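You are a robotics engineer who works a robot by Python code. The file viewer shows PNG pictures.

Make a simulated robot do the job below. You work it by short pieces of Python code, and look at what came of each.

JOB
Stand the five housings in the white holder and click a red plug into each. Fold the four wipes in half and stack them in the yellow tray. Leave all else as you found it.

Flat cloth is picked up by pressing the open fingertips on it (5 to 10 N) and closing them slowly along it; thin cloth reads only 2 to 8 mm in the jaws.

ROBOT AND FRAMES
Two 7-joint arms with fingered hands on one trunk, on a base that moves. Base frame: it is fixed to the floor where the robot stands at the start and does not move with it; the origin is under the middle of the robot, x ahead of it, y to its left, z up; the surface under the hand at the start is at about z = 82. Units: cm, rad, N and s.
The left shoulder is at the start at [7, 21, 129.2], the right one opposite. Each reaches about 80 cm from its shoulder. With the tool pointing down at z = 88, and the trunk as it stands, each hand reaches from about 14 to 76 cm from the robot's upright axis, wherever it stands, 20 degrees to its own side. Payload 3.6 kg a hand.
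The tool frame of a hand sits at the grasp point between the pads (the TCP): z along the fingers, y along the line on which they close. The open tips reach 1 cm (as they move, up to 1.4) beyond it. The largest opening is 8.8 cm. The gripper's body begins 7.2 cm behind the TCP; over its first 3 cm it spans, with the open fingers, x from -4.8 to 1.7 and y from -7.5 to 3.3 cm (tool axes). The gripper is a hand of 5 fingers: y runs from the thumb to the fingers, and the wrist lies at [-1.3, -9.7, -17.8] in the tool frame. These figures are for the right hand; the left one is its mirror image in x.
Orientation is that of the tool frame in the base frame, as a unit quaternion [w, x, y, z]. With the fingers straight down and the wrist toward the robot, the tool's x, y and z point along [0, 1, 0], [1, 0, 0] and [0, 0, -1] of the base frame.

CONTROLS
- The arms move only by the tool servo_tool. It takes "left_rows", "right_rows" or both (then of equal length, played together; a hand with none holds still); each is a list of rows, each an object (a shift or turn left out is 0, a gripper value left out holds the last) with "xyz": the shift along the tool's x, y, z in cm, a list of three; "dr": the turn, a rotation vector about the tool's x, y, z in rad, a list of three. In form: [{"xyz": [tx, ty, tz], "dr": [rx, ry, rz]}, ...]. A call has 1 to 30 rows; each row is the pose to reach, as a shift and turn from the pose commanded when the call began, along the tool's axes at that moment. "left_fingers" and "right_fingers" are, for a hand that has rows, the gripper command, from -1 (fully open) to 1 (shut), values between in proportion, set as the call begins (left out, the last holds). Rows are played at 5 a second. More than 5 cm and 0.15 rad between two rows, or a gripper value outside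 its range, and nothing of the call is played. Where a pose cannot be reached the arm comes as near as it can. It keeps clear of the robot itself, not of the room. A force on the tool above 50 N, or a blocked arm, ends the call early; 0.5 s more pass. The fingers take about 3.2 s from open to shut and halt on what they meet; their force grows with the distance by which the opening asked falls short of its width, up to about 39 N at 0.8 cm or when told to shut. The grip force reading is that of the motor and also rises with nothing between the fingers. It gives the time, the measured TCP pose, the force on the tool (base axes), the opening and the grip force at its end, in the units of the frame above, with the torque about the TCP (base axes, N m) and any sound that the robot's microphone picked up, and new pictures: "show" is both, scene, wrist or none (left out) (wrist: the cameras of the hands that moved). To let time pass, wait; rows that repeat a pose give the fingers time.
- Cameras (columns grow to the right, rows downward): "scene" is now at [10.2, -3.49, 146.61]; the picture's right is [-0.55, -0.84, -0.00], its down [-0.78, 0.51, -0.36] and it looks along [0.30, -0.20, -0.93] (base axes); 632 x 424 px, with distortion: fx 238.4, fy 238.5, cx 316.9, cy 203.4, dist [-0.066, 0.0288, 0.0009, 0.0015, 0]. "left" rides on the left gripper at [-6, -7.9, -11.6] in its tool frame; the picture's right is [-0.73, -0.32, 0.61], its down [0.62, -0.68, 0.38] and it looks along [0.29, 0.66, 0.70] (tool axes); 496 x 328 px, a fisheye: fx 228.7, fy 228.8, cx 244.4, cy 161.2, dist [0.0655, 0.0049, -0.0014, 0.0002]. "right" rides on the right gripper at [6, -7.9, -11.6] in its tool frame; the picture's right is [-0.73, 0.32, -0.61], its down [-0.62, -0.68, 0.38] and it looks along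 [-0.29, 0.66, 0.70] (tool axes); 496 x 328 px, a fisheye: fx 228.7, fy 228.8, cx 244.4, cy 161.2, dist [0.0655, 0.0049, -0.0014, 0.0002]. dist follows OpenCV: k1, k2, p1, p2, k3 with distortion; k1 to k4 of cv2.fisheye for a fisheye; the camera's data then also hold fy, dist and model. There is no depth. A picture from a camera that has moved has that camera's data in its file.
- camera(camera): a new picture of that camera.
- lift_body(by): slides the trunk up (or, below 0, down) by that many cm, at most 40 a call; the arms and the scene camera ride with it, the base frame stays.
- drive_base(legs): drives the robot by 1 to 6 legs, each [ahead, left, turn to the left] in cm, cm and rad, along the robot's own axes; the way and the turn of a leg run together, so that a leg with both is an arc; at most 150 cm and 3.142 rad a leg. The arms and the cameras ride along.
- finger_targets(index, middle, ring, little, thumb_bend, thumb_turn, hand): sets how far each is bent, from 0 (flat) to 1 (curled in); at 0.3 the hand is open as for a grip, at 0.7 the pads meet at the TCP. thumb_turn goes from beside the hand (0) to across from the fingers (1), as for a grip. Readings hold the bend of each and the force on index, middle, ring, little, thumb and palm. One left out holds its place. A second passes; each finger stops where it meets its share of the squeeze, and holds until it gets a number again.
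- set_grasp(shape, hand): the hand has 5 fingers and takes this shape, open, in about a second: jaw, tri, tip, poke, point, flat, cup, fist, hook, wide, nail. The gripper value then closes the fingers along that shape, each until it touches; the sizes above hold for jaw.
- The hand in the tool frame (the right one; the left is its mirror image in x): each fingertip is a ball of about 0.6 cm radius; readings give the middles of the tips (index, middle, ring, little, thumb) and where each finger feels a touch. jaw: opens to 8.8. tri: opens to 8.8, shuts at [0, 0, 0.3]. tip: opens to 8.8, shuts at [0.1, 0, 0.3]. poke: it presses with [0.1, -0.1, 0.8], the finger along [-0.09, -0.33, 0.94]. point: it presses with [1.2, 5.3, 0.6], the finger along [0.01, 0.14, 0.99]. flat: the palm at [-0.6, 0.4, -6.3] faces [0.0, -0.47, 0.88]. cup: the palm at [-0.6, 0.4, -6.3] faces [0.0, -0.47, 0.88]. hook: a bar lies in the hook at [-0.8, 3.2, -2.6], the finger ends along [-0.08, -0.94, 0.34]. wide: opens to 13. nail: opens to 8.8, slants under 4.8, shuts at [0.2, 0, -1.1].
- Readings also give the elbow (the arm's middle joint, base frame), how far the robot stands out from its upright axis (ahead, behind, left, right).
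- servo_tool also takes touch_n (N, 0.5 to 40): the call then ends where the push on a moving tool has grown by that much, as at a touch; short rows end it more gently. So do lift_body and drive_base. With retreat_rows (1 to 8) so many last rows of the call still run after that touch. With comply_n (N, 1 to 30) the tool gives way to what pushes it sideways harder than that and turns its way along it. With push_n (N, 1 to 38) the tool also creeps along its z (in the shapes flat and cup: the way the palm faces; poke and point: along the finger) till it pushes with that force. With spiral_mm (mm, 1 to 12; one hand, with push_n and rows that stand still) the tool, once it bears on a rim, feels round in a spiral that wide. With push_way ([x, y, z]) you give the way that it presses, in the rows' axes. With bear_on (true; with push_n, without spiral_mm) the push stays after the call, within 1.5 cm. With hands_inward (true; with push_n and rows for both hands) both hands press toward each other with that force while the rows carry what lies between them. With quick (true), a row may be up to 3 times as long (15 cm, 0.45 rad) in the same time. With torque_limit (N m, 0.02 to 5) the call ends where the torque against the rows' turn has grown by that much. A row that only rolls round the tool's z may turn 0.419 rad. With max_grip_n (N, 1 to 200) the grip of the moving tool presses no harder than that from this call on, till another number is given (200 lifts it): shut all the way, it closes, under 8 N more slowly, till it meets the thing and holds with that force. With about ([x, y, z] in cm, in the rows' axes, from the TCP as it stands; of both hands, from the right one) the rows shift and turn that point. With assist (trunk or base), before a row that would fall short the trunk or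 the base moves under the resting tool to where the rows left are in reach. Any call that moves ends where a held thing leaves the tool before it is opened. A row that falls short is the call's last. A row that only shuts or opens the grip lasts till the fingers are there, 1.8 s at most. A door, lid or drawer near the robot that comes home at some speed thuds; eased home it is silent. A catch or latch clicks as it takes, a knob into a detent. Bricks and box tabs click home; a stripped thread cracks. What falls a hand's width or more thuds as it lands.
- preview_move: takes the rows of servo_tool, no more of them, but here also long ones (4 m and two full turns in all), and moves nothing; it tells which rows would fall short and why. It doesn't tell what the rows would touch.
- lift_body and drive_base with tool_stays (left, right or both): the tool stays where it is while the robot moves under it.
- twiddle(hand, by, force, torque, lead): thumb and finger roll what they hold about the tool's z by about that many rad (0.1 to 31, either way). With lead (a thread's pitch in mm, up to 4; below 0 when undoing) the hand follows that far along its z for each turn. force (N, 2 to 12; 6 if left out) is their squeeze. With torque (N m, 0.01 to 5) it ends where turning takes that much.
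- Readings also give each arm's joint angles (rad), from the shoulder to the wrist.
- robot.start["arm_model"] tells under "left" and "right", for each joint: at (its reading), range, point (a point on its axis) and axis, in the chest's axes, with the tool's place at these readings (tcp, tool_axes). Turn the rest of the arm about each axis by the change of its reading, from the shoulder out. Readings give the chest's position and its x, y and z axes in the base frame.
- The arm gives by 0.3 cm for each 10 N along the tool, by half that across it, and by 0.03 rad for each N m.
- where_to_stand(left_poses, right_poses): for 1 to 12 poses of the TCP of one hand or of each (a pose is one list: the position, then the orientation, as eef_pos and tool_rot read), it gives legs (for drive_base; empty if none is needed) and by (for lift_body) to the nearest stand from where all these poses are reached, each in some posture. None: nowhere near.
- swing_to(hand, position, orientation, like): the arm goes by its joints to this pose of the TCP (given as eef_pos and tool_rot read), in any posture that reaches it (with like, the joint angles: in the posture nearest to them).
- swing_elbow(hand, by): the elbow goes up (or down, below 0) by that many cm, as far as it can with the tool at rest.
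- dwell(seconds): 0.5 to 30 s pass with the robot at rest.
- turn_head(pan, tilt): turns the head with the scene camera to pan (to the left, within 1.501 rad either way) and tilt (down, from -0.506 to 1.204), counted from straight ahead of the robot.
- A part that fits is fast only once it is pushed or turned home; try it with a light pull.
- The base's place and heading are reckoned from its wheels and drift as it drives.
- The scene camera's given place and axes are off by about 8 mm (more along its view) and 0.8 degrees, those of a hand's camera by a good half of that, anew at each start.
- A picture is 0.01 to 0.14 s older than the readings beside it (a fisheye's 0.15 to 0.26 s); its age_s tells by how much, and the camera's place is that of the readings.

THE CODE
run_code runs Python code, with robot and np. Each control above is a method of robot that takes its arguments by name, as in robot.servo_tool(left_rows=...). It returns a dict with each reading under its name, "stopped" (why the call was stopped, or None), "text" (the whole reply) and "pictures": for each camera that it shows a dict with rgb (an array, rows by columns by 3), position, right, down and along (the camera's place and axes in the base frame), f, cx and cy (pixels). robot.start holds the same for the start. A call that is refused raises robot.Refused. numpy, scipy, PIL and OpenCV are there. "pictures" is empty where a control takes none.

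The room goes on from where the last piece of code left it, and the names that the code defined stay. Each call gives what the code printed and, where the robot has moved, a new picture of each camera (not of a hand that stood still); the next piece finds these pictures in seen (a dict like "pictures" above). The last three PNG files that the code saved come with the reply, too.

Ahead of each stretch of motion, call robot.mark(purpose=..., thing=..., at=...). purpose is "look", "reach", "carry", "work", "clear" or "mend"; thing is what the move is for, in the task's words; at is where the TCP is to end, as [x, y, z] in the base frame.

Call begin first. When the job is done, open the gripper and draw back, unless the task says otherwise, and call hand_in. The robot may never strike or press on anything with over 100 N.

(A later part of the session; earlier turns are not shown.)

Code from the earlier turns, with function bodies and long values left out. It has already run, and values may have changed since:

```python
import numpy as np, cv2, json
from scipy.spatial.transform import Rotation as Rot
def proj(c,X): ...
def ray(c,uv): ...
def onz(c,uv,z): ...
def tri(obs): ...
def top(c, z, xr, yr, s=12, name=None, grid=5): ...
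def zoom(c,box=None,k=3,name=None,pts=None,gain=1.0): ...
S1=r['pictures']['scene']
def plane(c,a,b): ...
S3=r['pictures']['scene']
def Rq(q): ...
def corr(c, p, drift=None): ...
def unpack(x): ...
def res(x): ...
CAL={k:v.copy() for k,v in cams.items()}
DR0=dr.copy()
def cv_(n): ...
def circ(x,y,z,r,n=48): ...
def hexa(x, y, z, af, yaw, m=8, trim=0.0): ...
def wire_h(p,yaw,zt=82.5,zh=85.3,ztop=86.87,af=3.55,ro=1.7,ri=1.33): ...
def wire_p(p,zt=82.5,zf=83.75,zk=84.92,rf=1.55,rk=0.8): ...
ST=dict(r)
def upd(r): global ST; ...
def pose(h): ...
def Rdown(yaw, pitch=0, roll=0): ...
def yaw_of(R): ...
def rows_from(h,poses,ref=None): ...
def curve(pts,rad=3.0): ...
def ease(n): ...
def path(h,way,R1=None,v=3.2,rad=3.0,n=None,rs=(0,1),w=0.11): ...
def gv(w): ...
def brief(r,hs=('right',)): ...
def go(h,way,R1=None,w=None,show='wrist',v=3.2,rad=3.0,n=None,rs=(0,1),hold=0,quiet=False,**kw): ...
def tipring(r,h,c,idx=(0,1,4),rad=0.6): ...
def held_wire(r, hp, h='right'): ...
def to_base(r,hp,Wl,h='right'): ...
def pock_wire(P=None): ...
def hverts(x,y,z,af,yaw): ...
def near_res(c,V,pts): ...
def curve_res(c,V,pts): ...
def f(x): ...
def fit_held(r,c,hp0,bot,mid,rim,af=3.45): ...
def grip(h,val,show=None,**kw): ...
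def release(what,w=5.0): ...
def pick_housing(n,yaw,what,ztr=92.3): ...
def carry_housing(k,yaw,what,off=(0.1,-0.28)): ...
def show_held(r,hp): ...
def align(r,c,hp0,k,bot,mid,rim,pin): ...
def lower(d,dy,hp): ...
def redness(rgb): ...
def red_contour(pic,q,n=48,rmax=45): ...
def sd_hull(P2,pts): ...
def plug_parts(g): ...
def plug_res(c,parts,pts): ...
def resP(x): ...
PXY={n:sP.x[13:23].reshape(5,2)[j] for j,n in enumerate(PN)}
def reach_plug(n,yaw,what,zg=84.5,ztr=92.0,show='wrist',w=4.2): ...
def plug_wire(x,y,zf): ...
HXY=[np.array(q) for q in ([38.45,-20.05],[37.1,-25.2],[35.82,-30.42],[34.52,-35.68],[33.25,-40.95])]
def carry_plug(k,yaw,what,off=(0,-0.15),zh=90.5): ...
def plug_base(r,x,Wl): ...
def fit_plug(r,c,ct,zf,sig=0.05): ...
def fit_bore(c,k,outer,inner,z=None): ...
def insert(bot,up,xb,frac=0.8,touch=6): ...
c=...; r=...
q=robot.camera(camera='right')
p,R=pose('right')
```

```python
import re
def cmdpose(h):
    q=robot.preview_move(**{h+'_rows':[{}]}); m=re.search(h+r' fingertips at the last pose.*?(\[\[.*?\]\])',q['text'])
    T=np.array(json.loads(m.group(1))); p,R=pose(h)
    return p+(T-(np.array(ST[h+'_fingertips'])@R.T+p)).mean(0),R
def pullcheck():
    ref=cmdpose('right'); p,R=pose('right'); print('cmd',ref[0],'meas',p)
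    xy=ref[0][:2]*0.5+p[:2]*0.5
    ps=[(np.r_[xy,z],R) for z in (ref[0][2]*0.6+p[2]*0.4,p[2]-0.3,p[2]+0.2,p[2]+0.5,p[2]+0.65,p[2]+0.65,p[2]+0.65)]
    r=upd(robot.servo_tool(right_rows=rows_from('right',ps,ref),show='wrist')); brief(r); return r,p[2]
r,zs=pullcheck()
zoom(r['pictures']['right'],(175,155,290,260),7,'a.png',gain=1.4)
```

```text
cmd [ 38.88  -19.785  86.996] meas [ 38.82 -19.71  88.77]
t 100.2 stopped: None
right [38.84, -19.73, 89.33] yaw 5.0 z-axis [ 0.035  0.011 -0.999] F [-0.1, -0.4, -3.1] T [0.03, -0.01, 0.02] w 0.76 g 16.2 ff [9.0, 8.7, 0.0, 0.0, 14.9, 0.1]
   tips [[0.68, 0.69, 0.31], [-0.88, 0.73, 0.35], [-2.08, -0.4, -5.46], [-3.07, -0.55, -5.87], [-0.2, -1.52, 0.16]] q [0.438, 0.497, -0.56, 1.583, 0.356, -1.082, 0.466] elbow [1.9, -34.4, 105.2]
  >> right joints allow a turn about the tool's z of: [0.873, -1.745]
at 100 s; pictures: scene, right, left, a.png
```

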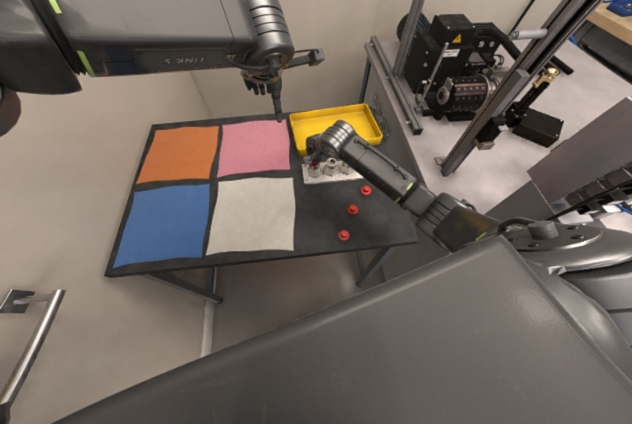

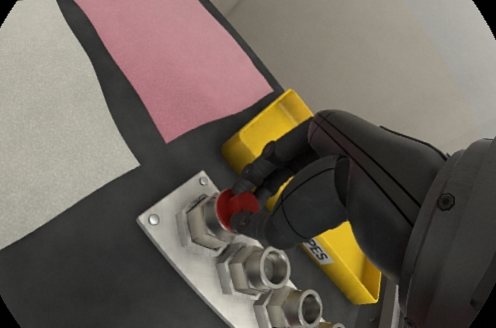

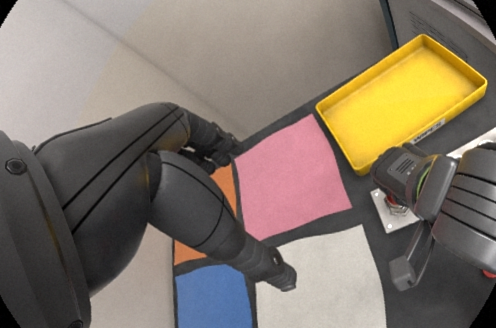

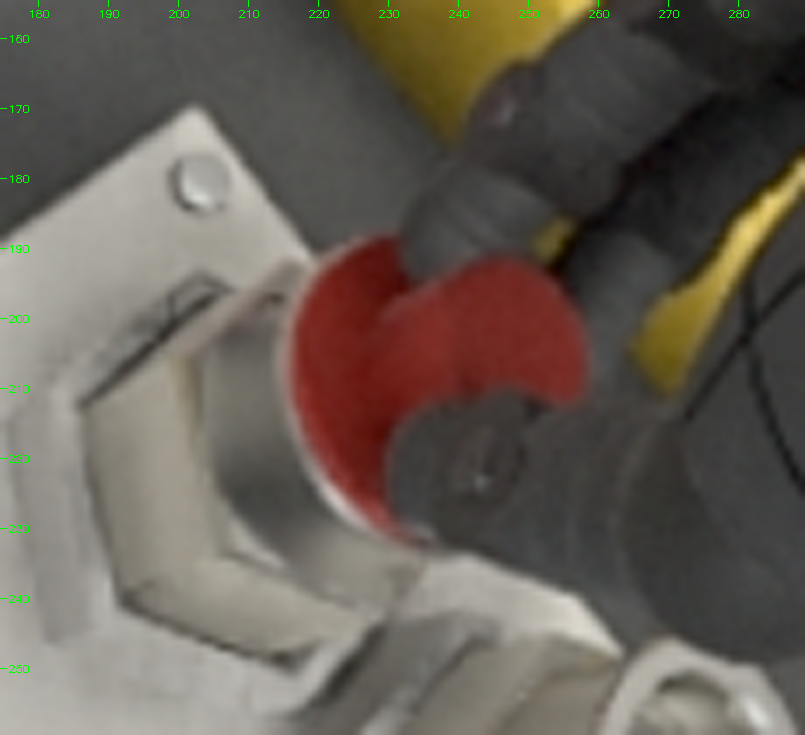

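```python
ZH=87.8
cH=corr(r['pictures']['right'],CAL['right'])
def setback(z=88.88):
    p,R=pose('right'); ps=[(np.r_[p[:2],(p[2]+z)/2],R),(np.r_[p[:2],z],R)]
    r=upd(robot.servo_tool(right_rows=rows_from('right',ps))); print('set',r['right_eef_pos'],r['right_contact_force'])
def pick_plug(n,yaw,what,zg=84.35):
    R=Rdown(yaw); t=PXY[n]+0.2*R[:2,1]+0.08*R[:2,0]; p,_=pose('right')
    robot.mark(purpose="reach",thing=what,at=[float(t[0]),float(t[1]),zg])
    go('right',[[p[0],p[1],92.6],[t[0],t[1],91.0],[t[0],t[1],zg]],R,w=3.9,rad=2.2,rs=(0.12,0.8),show=None,v=3.0,quiet=True)
    r=upd(robot.servo_tool(right_rows=[{}],right_fingers=1.0,max_grip_n=16))
    if r['right_grasp_force']<12: r=grip('right',1.0)
    brief(r); return r
def show_plug(r,k):
    c=corr(r['pictures']['right'],CAL['right'])
    zoom(c,(190,175,275,250),12,'a.png',gain=1.4)
    return c
# housing tops from the last picture
for k in (1,2): print(k,proj(cH,np.r_[HXY[k],ZH]))
zoom(cH,(240,225,345,328),9,'b.png',pts=proj(cH,np.vstack([circ(*HXY[k],ZH,1.68) for k in (1,2)])),gain=1.2)
setback(); release("first red plug",3.4)
r=pick_plug('PB',6,"second red plug")
if 0.4<r['right_gripper_width']<1.6:
    r=carry_plug(1,3,"second red plug to its housing",off=(-0.15,-0.25),zh=90.8); c=show_plug(r,1)
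```

```text
1 [[275.048 268.474]]
2 [[310.423 309.894]]
set [38.82, -19.75, 88.94] [-0.3, 0.0, -1.4]
opened 3.31 [0.0, -0.1, -0.2]
t 108.4 stopped: None
right [14.52, -19.75, 84.3] yaw 5.8 z-axis [ 0.004 -0.001 -1.   ] F [0.1, -0.4, 0.6] T [0.06, 0.09, 0.06] w 0.8 g 13.3 ff [6.1, 4.6, 0.1, 0.0, 12.7, 0.0]
   tips [[0.78, 0.71, 0.47], [-0.78, 0.82, 0.22], [-2.07, -0.63, -5.05], [-2.96, -0.55, -5.56], [0.08, -1.37, 0.21]] q [-0.316, 0.75, -0.503, 2.217, -0.021, -1.031, 0.801] elbow [-17.0, -41.0, 106.2]
  >> right joints allow a turn about the tool's z of: [1.047, -4.887]
t 112.1 stopped: None
right [37.37, -24.94, 90.72] yaw 3.1 z-axis [-0.001 -0.001 -1.   ] F [-0.2, -0.4, -0.1] T [0.06, -0.02, 0.03] w 0.68 g 16.1 ff [9.4, 10.1, 0.0, 0.0, 15.6, 0.0]
   tips [[0.66, 0.77, 0.42], [-0.66, 0.96, 0.33], [-2.17, -0.42, -5.55], [-3.02, -0.43, -5.91], [0.08, -1.37, 0.21]] q [0.405, 0.611, -0.492, 1.646, 0.456, -1.133, 0.436] elbow [0.5, -37.6, 106.4]
  >> right joints allow a turn about the tool's z of: [0.524, -1.745]
at 112 s; pictures: scene, right, b.png, a.png
```

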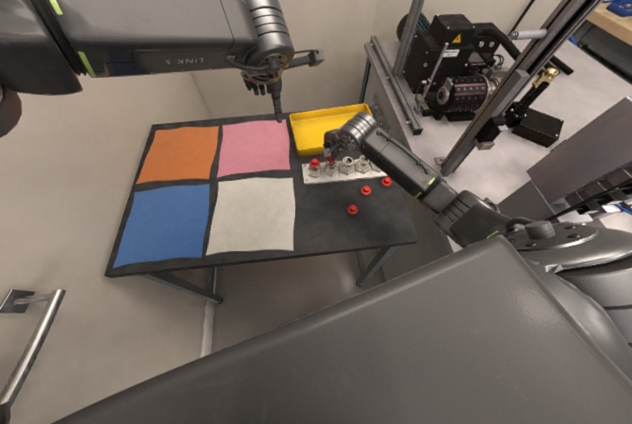

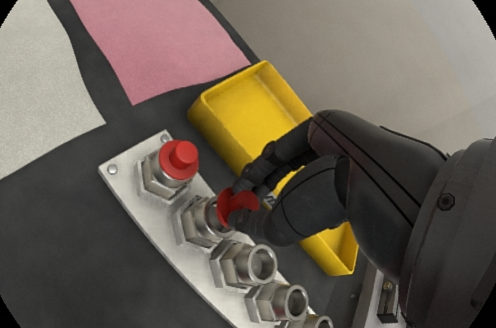

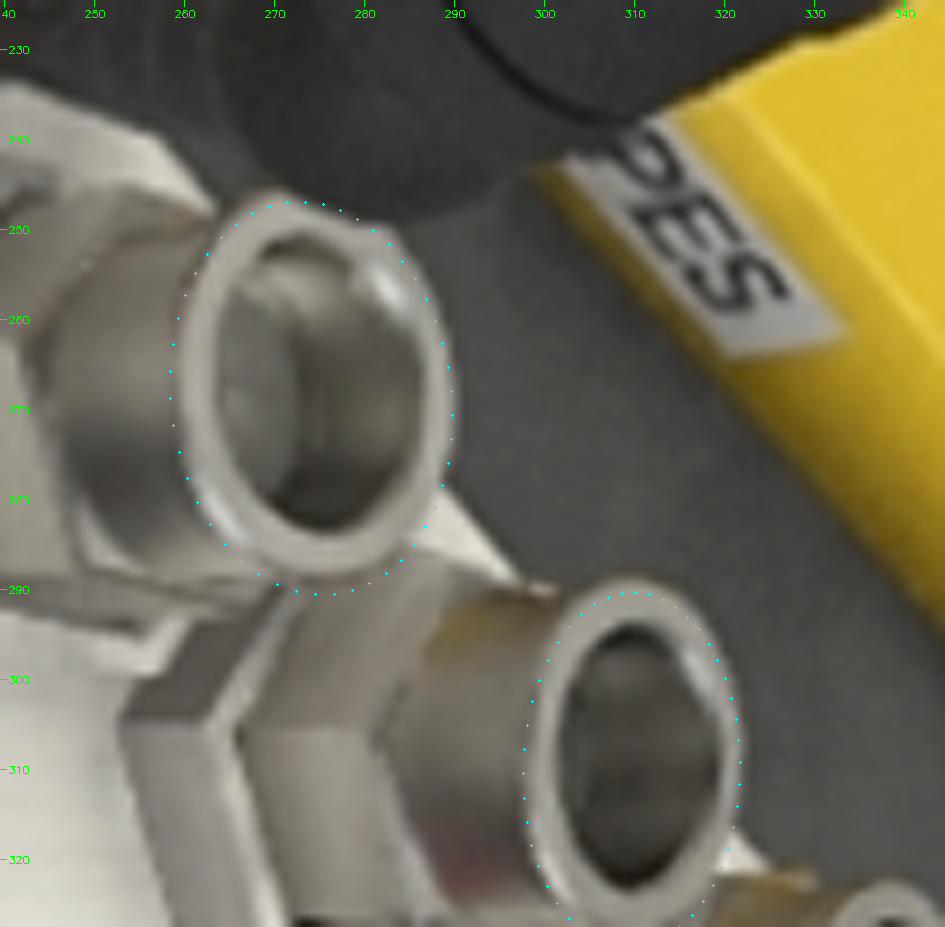

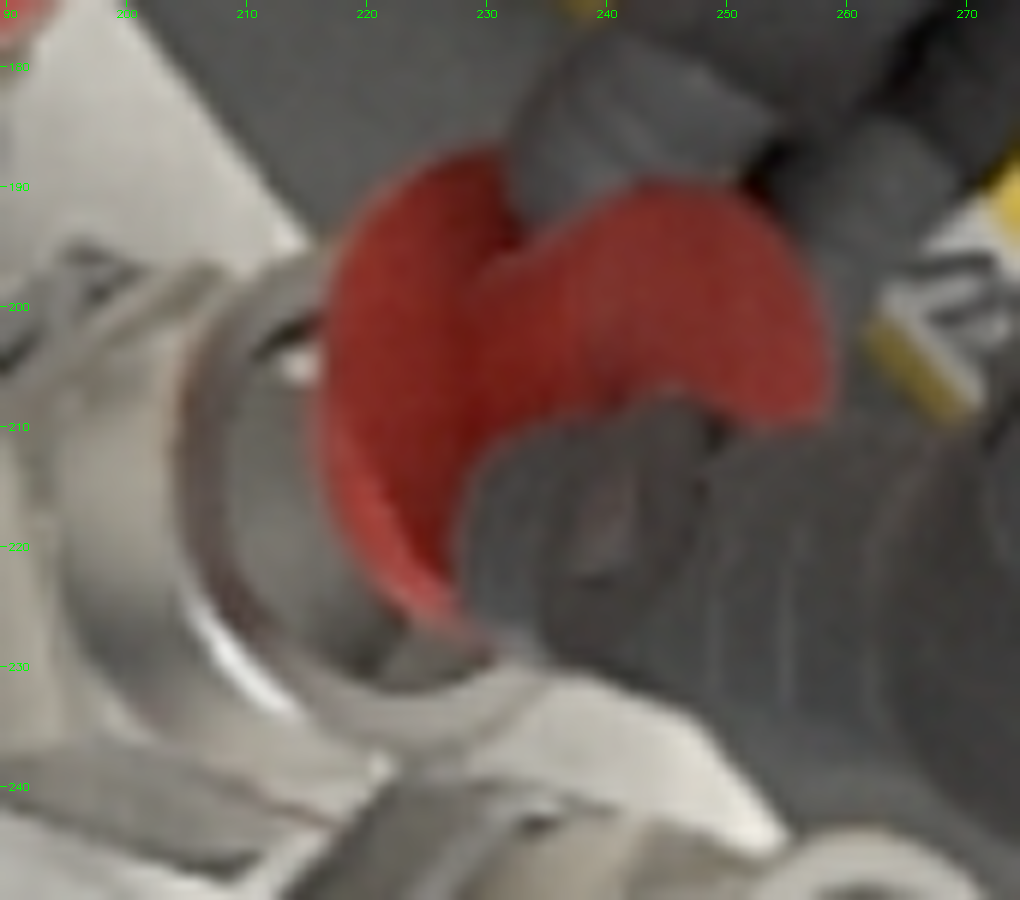

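```python
def insert(bot,up,xb,frac=0.6,touch=6):
    p,R=pose('right'); w_=np.cross(up,[0,0,1])*frac; Q=Rot.from_rotvec(w_).as_matrix()
    p1=bot+Q@(p-bot)+np.r_[xb[:2]-bot[:2],0]; R1=Q@R
    z0=p[2]; ps=[(np.r_[p1[:2],z],R1) for z in (z0-0.15,z0-0.45,90.0,89.7,89.45,89.2,89.0,88.8)]
    r=upd(robot.servo_tool(right_rows=rows_from('right',ps),touch_n=touch,show='wrist')); brief(r); return r
def press(what,n=7,F=37):
    p,R=pose('right')
    robot.mark(purpose="work",thing=what,at=[float(p[0]),float(p[1]),88.8])
    r=upd(robot.servo_tool(right_rows=[{}]*n,push_n=F,push_way=[float(v) for v in R.T@np.array([0,0,-1.])],show='wrist')); brief(r); return r
xp,bot,up=fit_plug(r,c,[(230,186.5),(224,188.7),(218,195),(215,206),(216.8,217),(221,224),(228,229),(245,189),(252,191),(257,197.5),(259,206)],0.96)
xb=fit_bore(c,1,[(203.5,212),(205.5,224),(211,233),(218,237.5),(226,238.7),(206,201),(213,196)],[(208.3,212),(210,222),(215,229),(223,232.2),(211,203),(215,200.5)])
print('shift',xb[:2]-bot[:2])
assert np.linalg.norm(xb[:2]-bot[:2])<0.6
r=insert(bot,up,xb); zoom(r['pictures']['right'],(190,175,275,250),7,'a.png',gain=1.4)
if r['right_eef_pos'][2]<89.68:
    r=press("second red plug, click it home"); zoom(r['pictures']['right'],(190,175,275,250),7,'b.png',gain=1.4)
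    if 'snap' in r['text']: r,zs=pullcheck(); zoom(r['pictures']['right'],(190,175,275,250),7,'c.png',gain=1.4)
```

```text
plug [-0.007 -0.212  0.862  0.067 -0.007] rms 0.9669450805953499 bottom [ 37.081 -24.974  88.739] up [0.068 0.012 0.998]
bore [ 37.125 -25.145   1.708   1.278] rms 0.4434393597576272
shift [ 0.043 -0.171]
t 114.1 stopped: stopped in row 8 (right hand): the force on the tool changed by as much as was asked; the commanded pose now lies on the row's line, as far along as the tool got
right [37.36, -25.14, 89.48] yaw 3.1 z-axis [ 0.038  0.005 -0.999] F [-0.3, 0.1, -1.4] T [0.02, -0.02, 0.01] w 0.64 g 15.4 ff [10.0, 9.7, 0.0, 0.0, 15.3, 0.0]
   tips [[0.78, 0.93, 0.32], [-0.76, 0.74, 0.36], [-2.17, -0.42, -5.55], [-3.02, -0.43, -5.91], [0.01, -1.32, 0.12]] q [0.365, 0.609, -0.485, 1.637, 0.424, -1.052, 0.442] elbow [-0.5, -37.6, 105.9]
  >> right joints allow a turn about the tool's z of: [1.047, -1.745]
  >> stopped in row 8 (right hand): the force on the tool changed by as much as was asked; the commanded pose now lies on the row's line, as far along as the tool got
t 115.8 stopped: None
right [37.33, -25.1, 88.77] yaw 3.1 z-axis [ 0.045  0.007 -0.999] F [-3.2, -2.4, 36.1] T [0.09, 0.42, 0.02] w 0.87 g 16.1 ff [15.0, 14.5, 0.0, 0.1, 46.3, 0.0]
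   tips [[0.74, 0.69, 0.44], [-0.67, 0.87, 0.33], [-2.17, -0.42, -5.55], [-3.02, -0.43, -5.91], [-0.12, -1.41, 0.19]] q [0.368, 0.593, -0.49, 1.588, 0.421, -1.016, 0.428] elbow [-0.3, -37.2, 105.7]
  >> right joints allow a turn about the tool's z of: [1.222, -1.745]
  >> heard: snap
cmd [ 37.358 -25.172  86.953] meas [ 37.33 -25.1   88.77]
t 117.6 stopped: None
right [37.35, -25.11, 89.37] yaw 3.1 z-axis [ 0.041  0.005 -0.999] F [0.4, -0.2, -3.4] T [0.02, -0.05, 0.01] w 0.82 g 15.4 ff [11.8, 10.7, 0.0, 0.0, 14.9, 0.0]
   tips [[0.74, 0.69, 0.44], [-0.67, 0.87, 0.33], [-2.17, -0.42, -5.55], [-3.02, -0.43, -5.91], [-0.12, -1.41, 0.19]] q [0.36, 0.606, -0.482, 1.635, 0.421, -1.049, 0.442] elbow [-0.5, -37.5, 105.8]
  >> right joints allow a turn about the tool's z of: [1.047, -1.745]
at 118 s; pictures: scene, right, a.png, b.png, c.png
```

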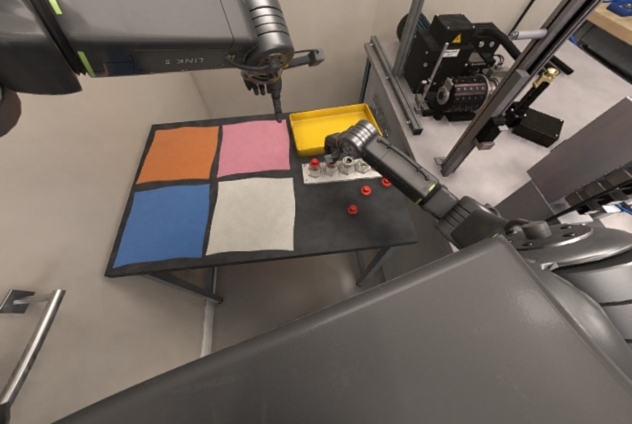

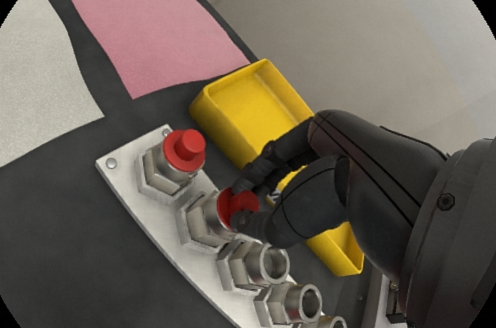

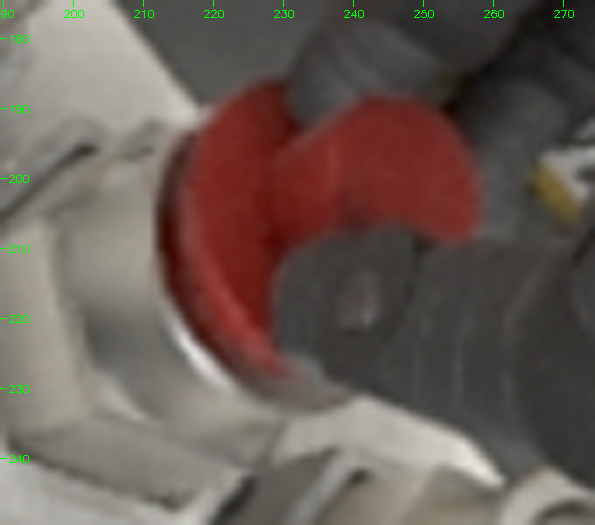

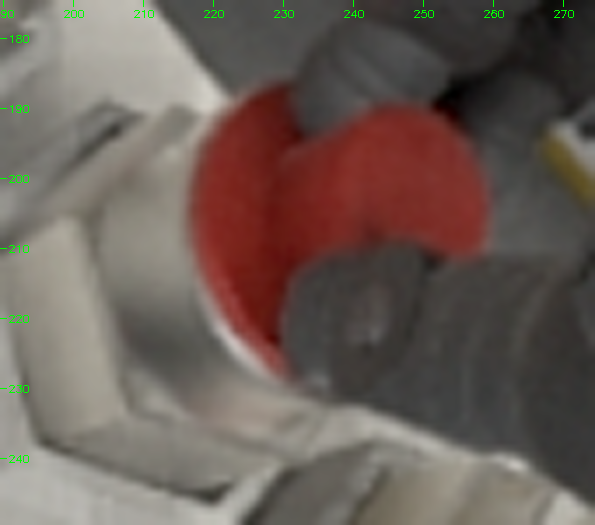

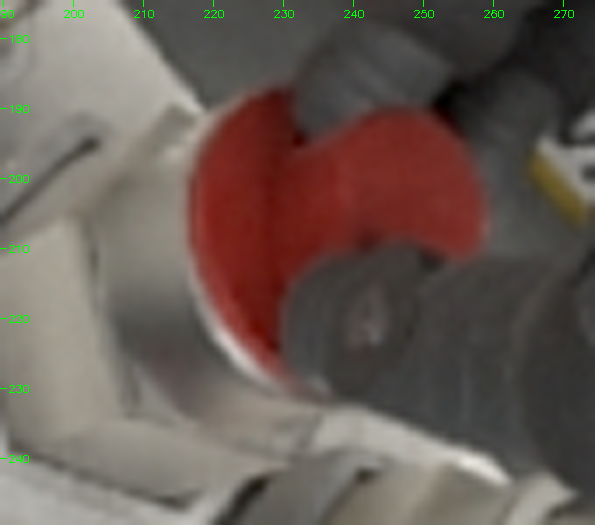

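```python
setback(); release("second red plug",3.4)
r=pick_plug('PC',2,"third red plug")
if 0.4<r['right_gripper_width']<1.6:
    r=carry_plug(2,2,"third red plug to its housing",off=(-0.05,-0.27),zh=90.8); c=show_plug(r,2)
```

```text
set [37.35, -25.1, 88.88] [0.1, -0.4, -2.8]
opened 3.46 [0.0, -0.3, -0.3]
t 125.9 stopped: None
right [21.18, -25.71, 84.38] yaw 1.9 z-axis [-0.001  0.001 -1.   ] F [0.3, -0.5, 0.1] T [0.07, 0.06, 0.04] w 0.98 g 11.2 ff [4.6, 5.9, 0.0, 0.0, 10.0, 0.0]
   tips [[0.73, 0.83, 0.28], [-0.68, 1.01, 0.28], [-2.03, -0.65, -5.34], [-3.16, -0.63, -5.72], [-0.03, -1.41, 0.19]] q [-0.194, 0.764, -0.365, 2.042, 0.218, -0.979, 0.672] elbow [-13.8, -41.6, 106.3]
  >> right joints allow a turn about the tool's z of: [1.047, -4.014]
t 127.9 stopped: stopped in row 8 (right hand): the arm was blocked; the commanded pose is now the measured one
right [26.04, -27.31, 91.59] yaw 2.1 z-axis [-0.004  0.001 -1.   ] F [0.0, -0.1, -0.2] T [0.03, -0.01, -0.01] w 0.98 g 11.9 ff [5.0, 6.7, 0.1, 0.0, 9.8, 0.1]
   tips [[0.66, 0.73, 0.31], [-0.68, 1.01, 0.28], [-2.12, -0.57, -5.35], [-3.16, -0.63, -5.72], [-0.03, -1.41, 0.19]] q [0.014, 0.841, -0.335, 2.073, 0.442, -1.147, 0.611] elbow [-9.1, -43.4, 108.1]
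  >> right joints allow a turn about the tool's z of: [0.349, -3.665]
  >> the right forearm leant on something, up to 15 N
  >> stops so far: 1
  >> stopped in row 8 (right hand): the arm was blocked; the commanded pose is now the measured one
at 128 s; pictures: scene, right, a.png
```

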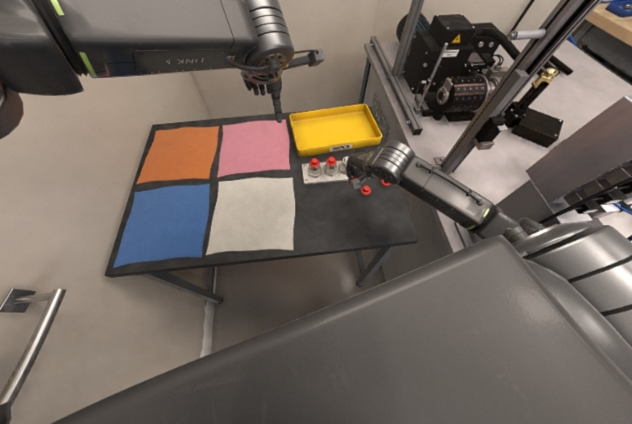

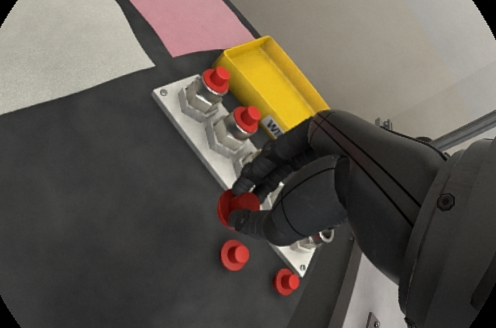

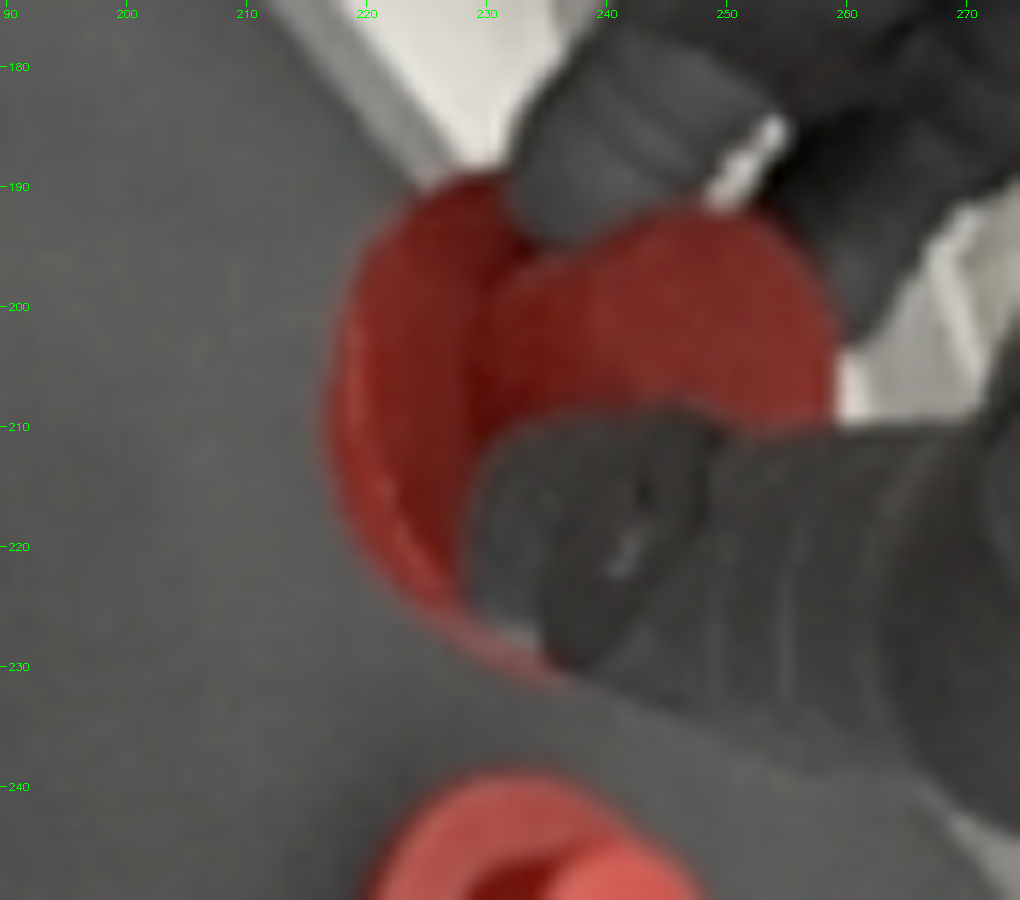

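```python
print(r['text'][-700:])
robot.mark(purpose="look",thing="what the right forearm touched",at=[26.0,-27.3,91.6])
q=upd(robot.turn_head(pan=-1.15,tilt=0.7)); S5=q['pictures']['scene']
zoom(S5,None,2,'a.png',gain=1.3, pts=proj(S5,[ST['right_elbow']]))
zoom(S1,(280,60,440,300),5,'b.png',gain=1.3)
print(S5['position'],S1['position'])
```

```text
.19]]
right_touch: [[0.46, 0.38, 0.36], [-0.63, 0.69, 0.25], -, -, [-0.07, -1.0, 0.29]]
right_joint angles: [0.014, 0.841, -0.335, 2.073, 0.442, -1.147, 0.611]
right_elbow: [-9.1, -43.4, 108.1]
right joints allow a turn about the tool's z of: [0.349, -3.665]
the right forearm leant on something, up to 15 N
trunk travel left (down, up): [-82.8, 11.2]
robot x, y, heading: [-19.17, -0.53, 0.002]
stands out: [62.0, 27.0, 27.0, 51.0]
chest position: [-18.97, -0.27, 129.22]
chest axes: [[1.0, 0.0019, -0.0017], [-0.0019, 1.0, 0.0011], [0.0017, -0.0011, 1.0]]
head pan, tilt: [-0.353, 1.051]
stops so far: 1
stopped in row 8 (right hand): the arm was blocked; the commanded pose is now the measured one
[-10.09  -8.74 150.6 ] [  5.9   -9.28 150.09]
at 129 s; pictures: scene, a.png, b.png
```

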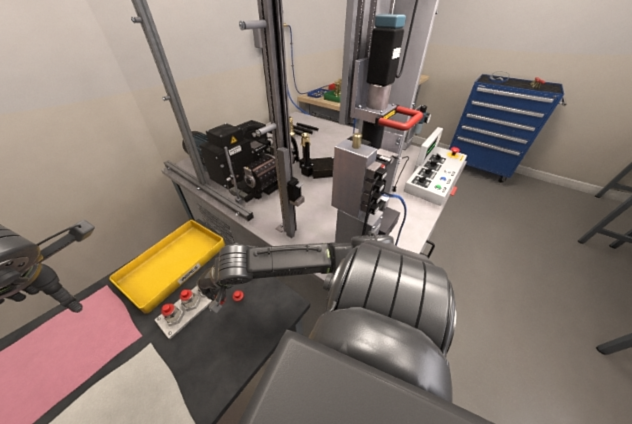

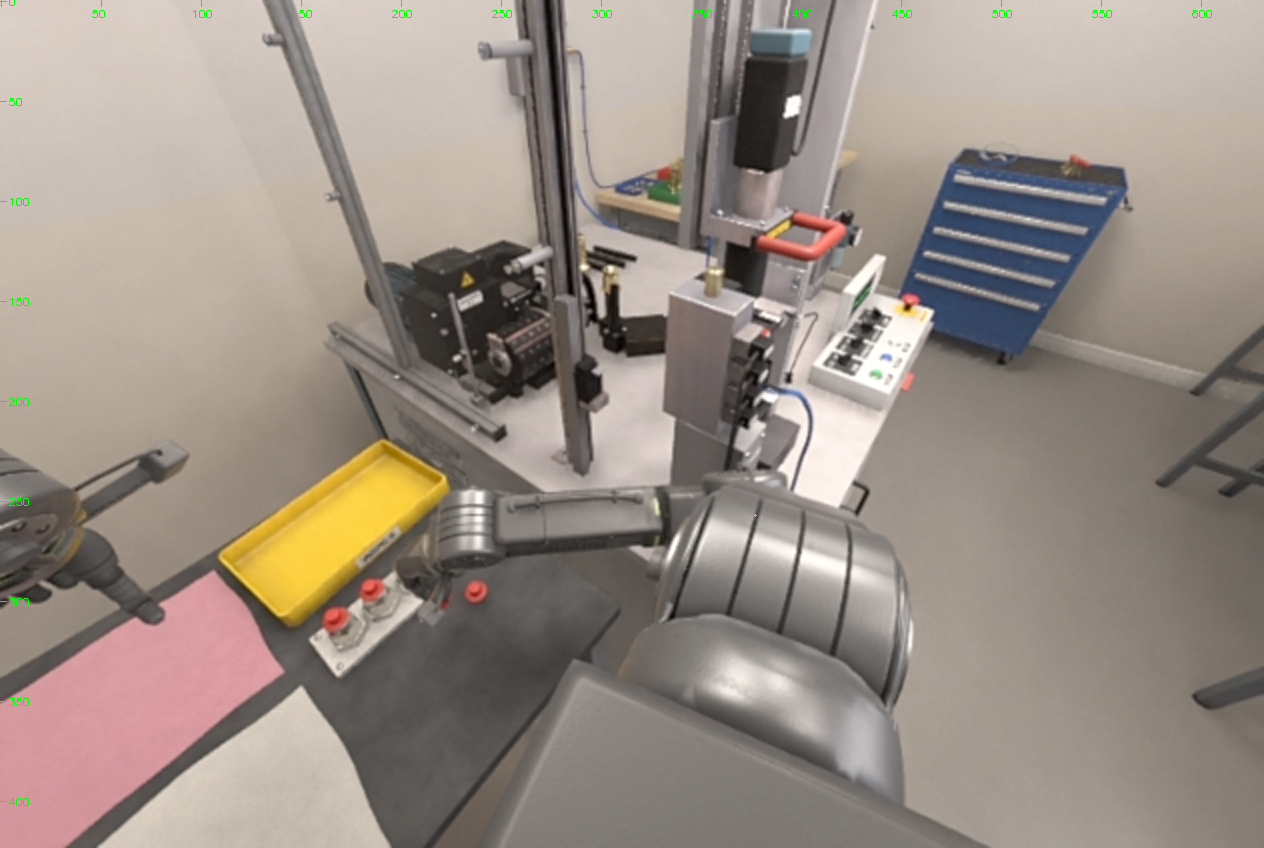

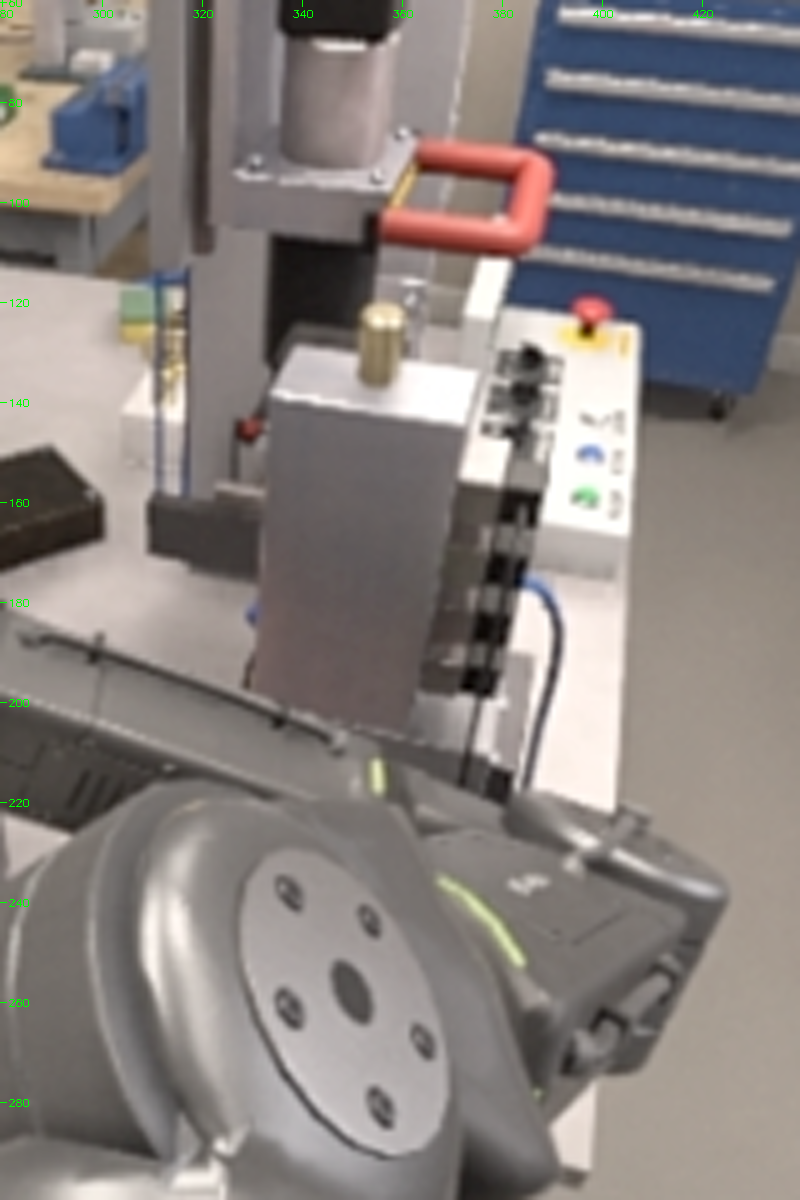

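```python
a=corr(S1,CAL['scene'],DR0); b=corr(S5,CAL['scene']); c3=corr(S3,CAL['scene'])
for nm,p1,p2 in [('top front-left',(333.7,138.8),(334,147.5)),('top rear-left',(372,143.8),(366.5,158)),('top rear-right',(375,133.7),(376.5,149)),('handle',(386,108),(406,127)),('post base',(273,236),(291,236)),('estop',(398,121),(455,149.5))]:
    print(nm,tri([(a,p1),(b,p2)]))
print('block bottom front',tri([(b,(332,205)),(c3,(527,173))]))
print('post base',tri([(b,(291,236)),(c3,(441,172))]))
print('edge',tri([(b,(250,215)),(c3,(418,130))]))
print(robot.start['arm_model']['right']['point'])
```

```text
top front-left (array([  4.441, -53.452, 126.922]), [array([-0. ,  0.4]), array([ 0.1, -0.4])])
top rear-left (array([ -3.051, -51.942, 126.948]), [array([-0. ,  0.6]), array([ 0.1, -0.5])])
top rear-right (array([ -4.122, -56.111, 127.101]), [array([-0. ,  0.2]), array([ 0. , -0.2])])
handle (array([ -8.442, -69.567, 127.52 ]), [array([ 0. , -0.3]), array([-0.1,  0.3])])
post base (array([ 25.454, -66.818,  76.43 ]), [array([0.1, 2.2]), array([ 0.5, -2. ])])
estop (array([ -33.132, -140.74 ,   92.913]), [array([-0. ,  0.2]), array([ 0.1, -0.2])])
block bottom front (array([  4.701, -55.192, 109.042]), [array([-0.1, -0.1]), array([0. , 0.1])])
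post base (array([ 23.808, -62.84 ,  80.64 ]), [array([-1.3, -1. ]), array([0.4, 1.8])])
edge (array([ 41.285, -62.219,  85.44 ]), [array([-0.3, -0.3]), array([0.1, 0.5])])
[[6.78, -14.03, 0.05], [6.78, -20.82, 0.06], [1.31, -25.85, -5.38], [-9.3, -39.51, -18.43], [-0.18, -42.39, -16.46], [18.27, -43.18, -9.3], [21.58, -43.18, -13.69]]
at 129 s; pictures: none, as the robot has not moved
```

```python
robot.mark(purpose="mend",thing="right elbow away from the machine",at=[26.0,-27.3,91.6])
r=upd(robot.swing_elbow(hand='right',by=-5)); brief(r); print(r['stands out'])
q=upd(robot.turn_head(pan=-0.55,tilt=1.0))
```

```text
t 130.5 stopped: None
right [26.09, -27.36, 91.54] yaw 2.1 z-axis [-0.006  0.003 -1.   ] F [0.0, -0.2, -0.5] T [0.02, -0.04, 0.02] w 0.89 g 11.0 ff [6.3, 7.7, 0.0, 0.0, 10.4, 0.0]
   tips [[0.66, 0.73, 0.31], [-0.68, 1.01, 0.28], [-2.08, -0.35, -5.53], [-3.14, -0.45, -5.84], [-0.09, -1.34, 0.2]] q [-0.063, 0.597, -0.12, 2.077, 0.393, -1.255, 0.354] elbow [-10.8, -38.1, 103.5]
  >> the right forearm leant on something, up to 4 N
  >> stops so far: 1
[62.0, 27.0, 27.0, 46.0]
at 132 s; pictures: scene
```

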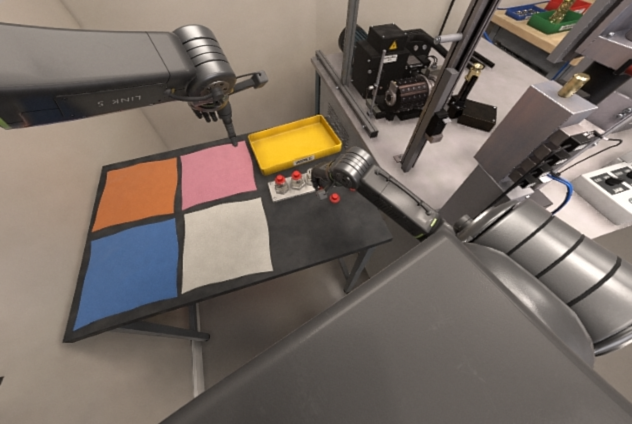

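```python
R=Rdown(2); t=HXY[2]+0.1*R[:2,0]+0.27*R[:2,1]
robot.mark(purpose="carry",thing="third red plug to its housing",at=[float(t[0]),float(t[1]),88.8])
r=go('right',[[t[0],t[1],92.8],[t[0],t[1],90.8]],R,rad=2.0,hold=1,v=2.6); print(r['stands out']); c=show_plug(r,2)
```

```text
t 134.1 stopped: None
right [36.02, -30.32, 90.77] yaw 2.1 z-axis [-0.004  0.001 -1.   ] F [0.2, -0.5, 0.0] T [0.06, 0.04, 0.04] w 1.08 g 11.7 ff [5.0, 6.5, 0.0, 0.1, 9.5, 0.0]
   tips [[0.73, 0.7, 0.31], [-0.77, 0.87, 0.25], [-2.08, -0.35, -5.53], [-3.14, -0.45, -5.84], [0.01, -1.43, 0.21]] q [0.269, 0.552, -0.202, 1.658, 0.476, -1.169, 0.201] elbow [-2.4, -36.7, 104.5]
  >> right joints allow a turn about the tool's z of: [0.524, -1.571]
  >> stops so far: 1
[62.0, 27.0, 27.0, 44.0]
at 134 s; pictures: scene, right, a.png
```

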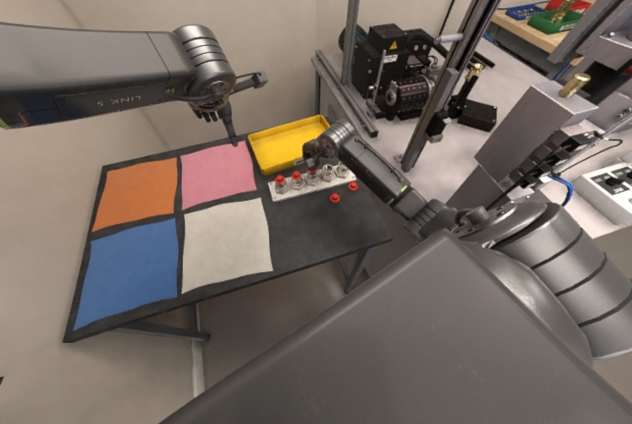

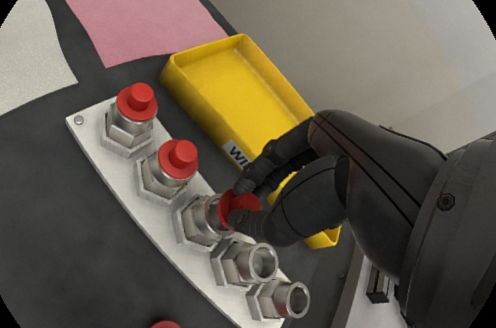

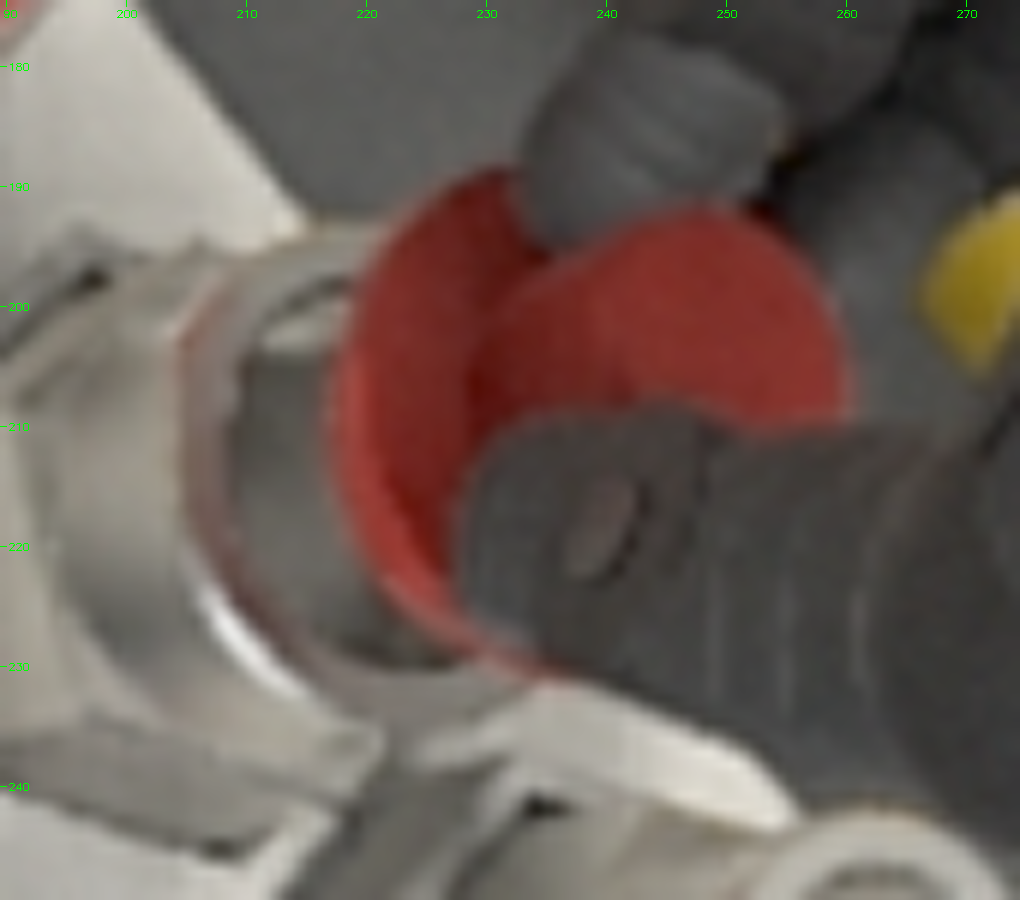

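```python
xp,bot,up=fit_plug(r,c,[(231,188.2),(225,191.3),(219.5,198),(216.5,208),(217.3,217),(221,224.3),(228,229.3),(235,231.7),(247,191.5),(254,194),(258.7,200.5),(260.7,208)],1.04,sig=0.1)
xb=fit_bore(c,2,[(203.7,210),(205.5,222),(211,231),(217,235),(228,235.3),(206,199.5),(214,194),(220,192.7)],[(208.5,211),(210.3,220.5),(215,227),(223,230.5),(211,201.5),(216,198)])
print('shift',xb[:2]-bot[:2])
zoom(c,(190,175,275,250),12,'a.png',pts=proj(c,np.vstack([circ(*xb[:2],ZH,xb[2]),circ(*xb[:2],ZH,xb[3]),plug_base(r,xp,plug_wire(0,0,0))])),gain=1.4)
```

```text
plug [-0.212 -0.194  0.968  0.082  0.035] rms 0.8038934260012398 bottom [ 35.731 -30.501  88.685] up [ 0.088 -0.033  0.996]
bore [ 35.923 -30.45    1.702   1.279] rms 0.4125644475536359
shift [0.192 0.05 ]
at 134 s; pictures: a.png
```

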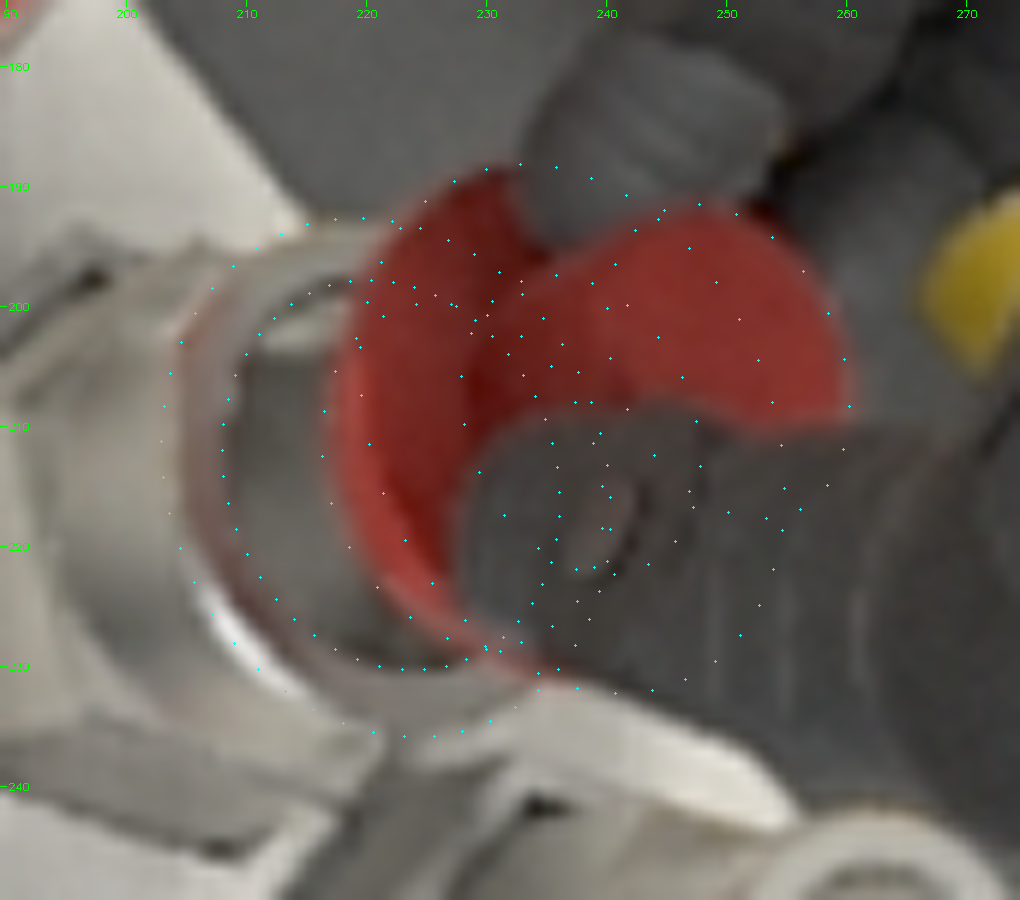

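```python
def insert(bot,up,xb,frac=0.6,touch=6):
    p,R=pose('right'); w_=np.cross(up,[0,0,1])*frac; Q=Rot.from_rotvec(w_).as_matrix()
    p1=bot+Q@(p-bot)+np.r_[xb[:2]-bot[:2],0]; R1=Q@R
    z0=p[2]; ps=[(np.r_[p1[:2],z],R1) for z in (z0-0.15,z0-0.45,90.0,89.7,89.45,89.2,89.0,88.8)]
    r=upd(robot.servo_tool(right_rows=rows_from('right',ps),touch_n=touch,right_fingers=1.0,show='wrist')); brief(r); return r
def seat(what):
    global r
    r=insert(bot,up,xb); zoom(r['pictures']['right'],(190,175,275,250),7,'a.png',gain=1.4)
    if r['right_eef_pos'][2]<89.7:
        r=press(what+", click it home"); zoom(r['pictures']['right'],(190,175,275,250),7,'b.png',gain=1.4)
        if 'snap' in r['text']: r,zs=pullcheck(); zoom(r['pictures']['right'],(190,175,275,250),7,'c.png',gain=1.4)
seat("third red plug")
```

```text
t 136.0 stopped: stopped in row 7 (right hand): the force on the tool changed by as much as was asked; the commanded pose now lies on the row's line, as far along as the tool got
right [36.16, -30.23, 89.84] yaw 2.1 z-axis [ 0.053 -0.017 -0.998] F [0.0, 0.2, 1.9] T [0.02, -0.05, -0.01] w 0.91 g 15.8 ff [8.1, 10.5, 0.0, 0.0, 13.9, 0.1]
   tips [[0.64, 0.58, 0.32], [-0.6, 0.92, 0.36], [-2.08, -0.35, -5.53], [-3.14, -0.45, -5.84], [-0.15, -1.42, 0.2]] q [0.229, 0.541, -0.202, 1.663, 0.422, -1.086, 0.209] elbow [-3.3, -36.4, 103.9]
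  >> right joints allow a turn about the tool's z of: [1.222, -1.745]
  >> stops so far: 1
  >> stopped in row 7 (right hand): the force on the tool changed by as much as was asked; the commanded pose now lies on the row's line, as far along as the tool got
at 136 s; pictures: scene, right, a.png
```

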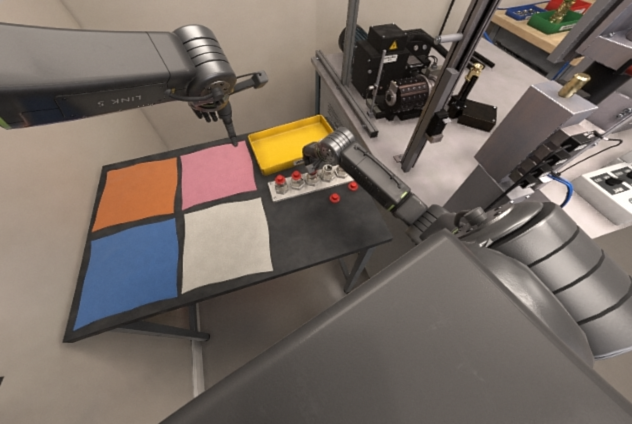

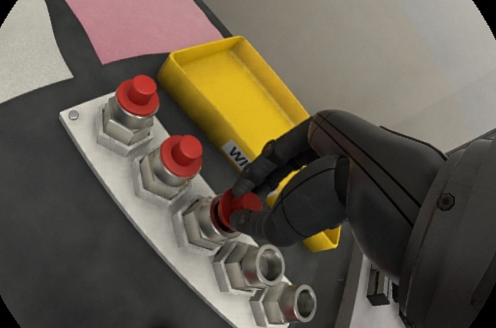

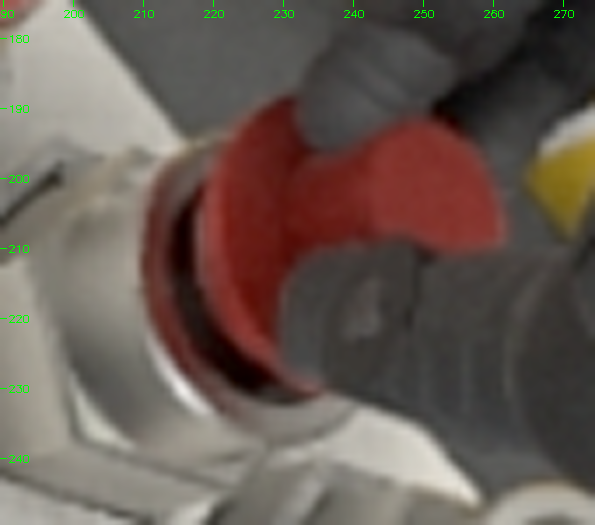

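```python
q=robot.camera(camera='right'); c=corr(q['pictures']['right'],CAL['right'])
zoom(c,(190,175,275,250),12,'a.png',gain=1.6)
```

```text
at 136 s; pictures: a.png
```

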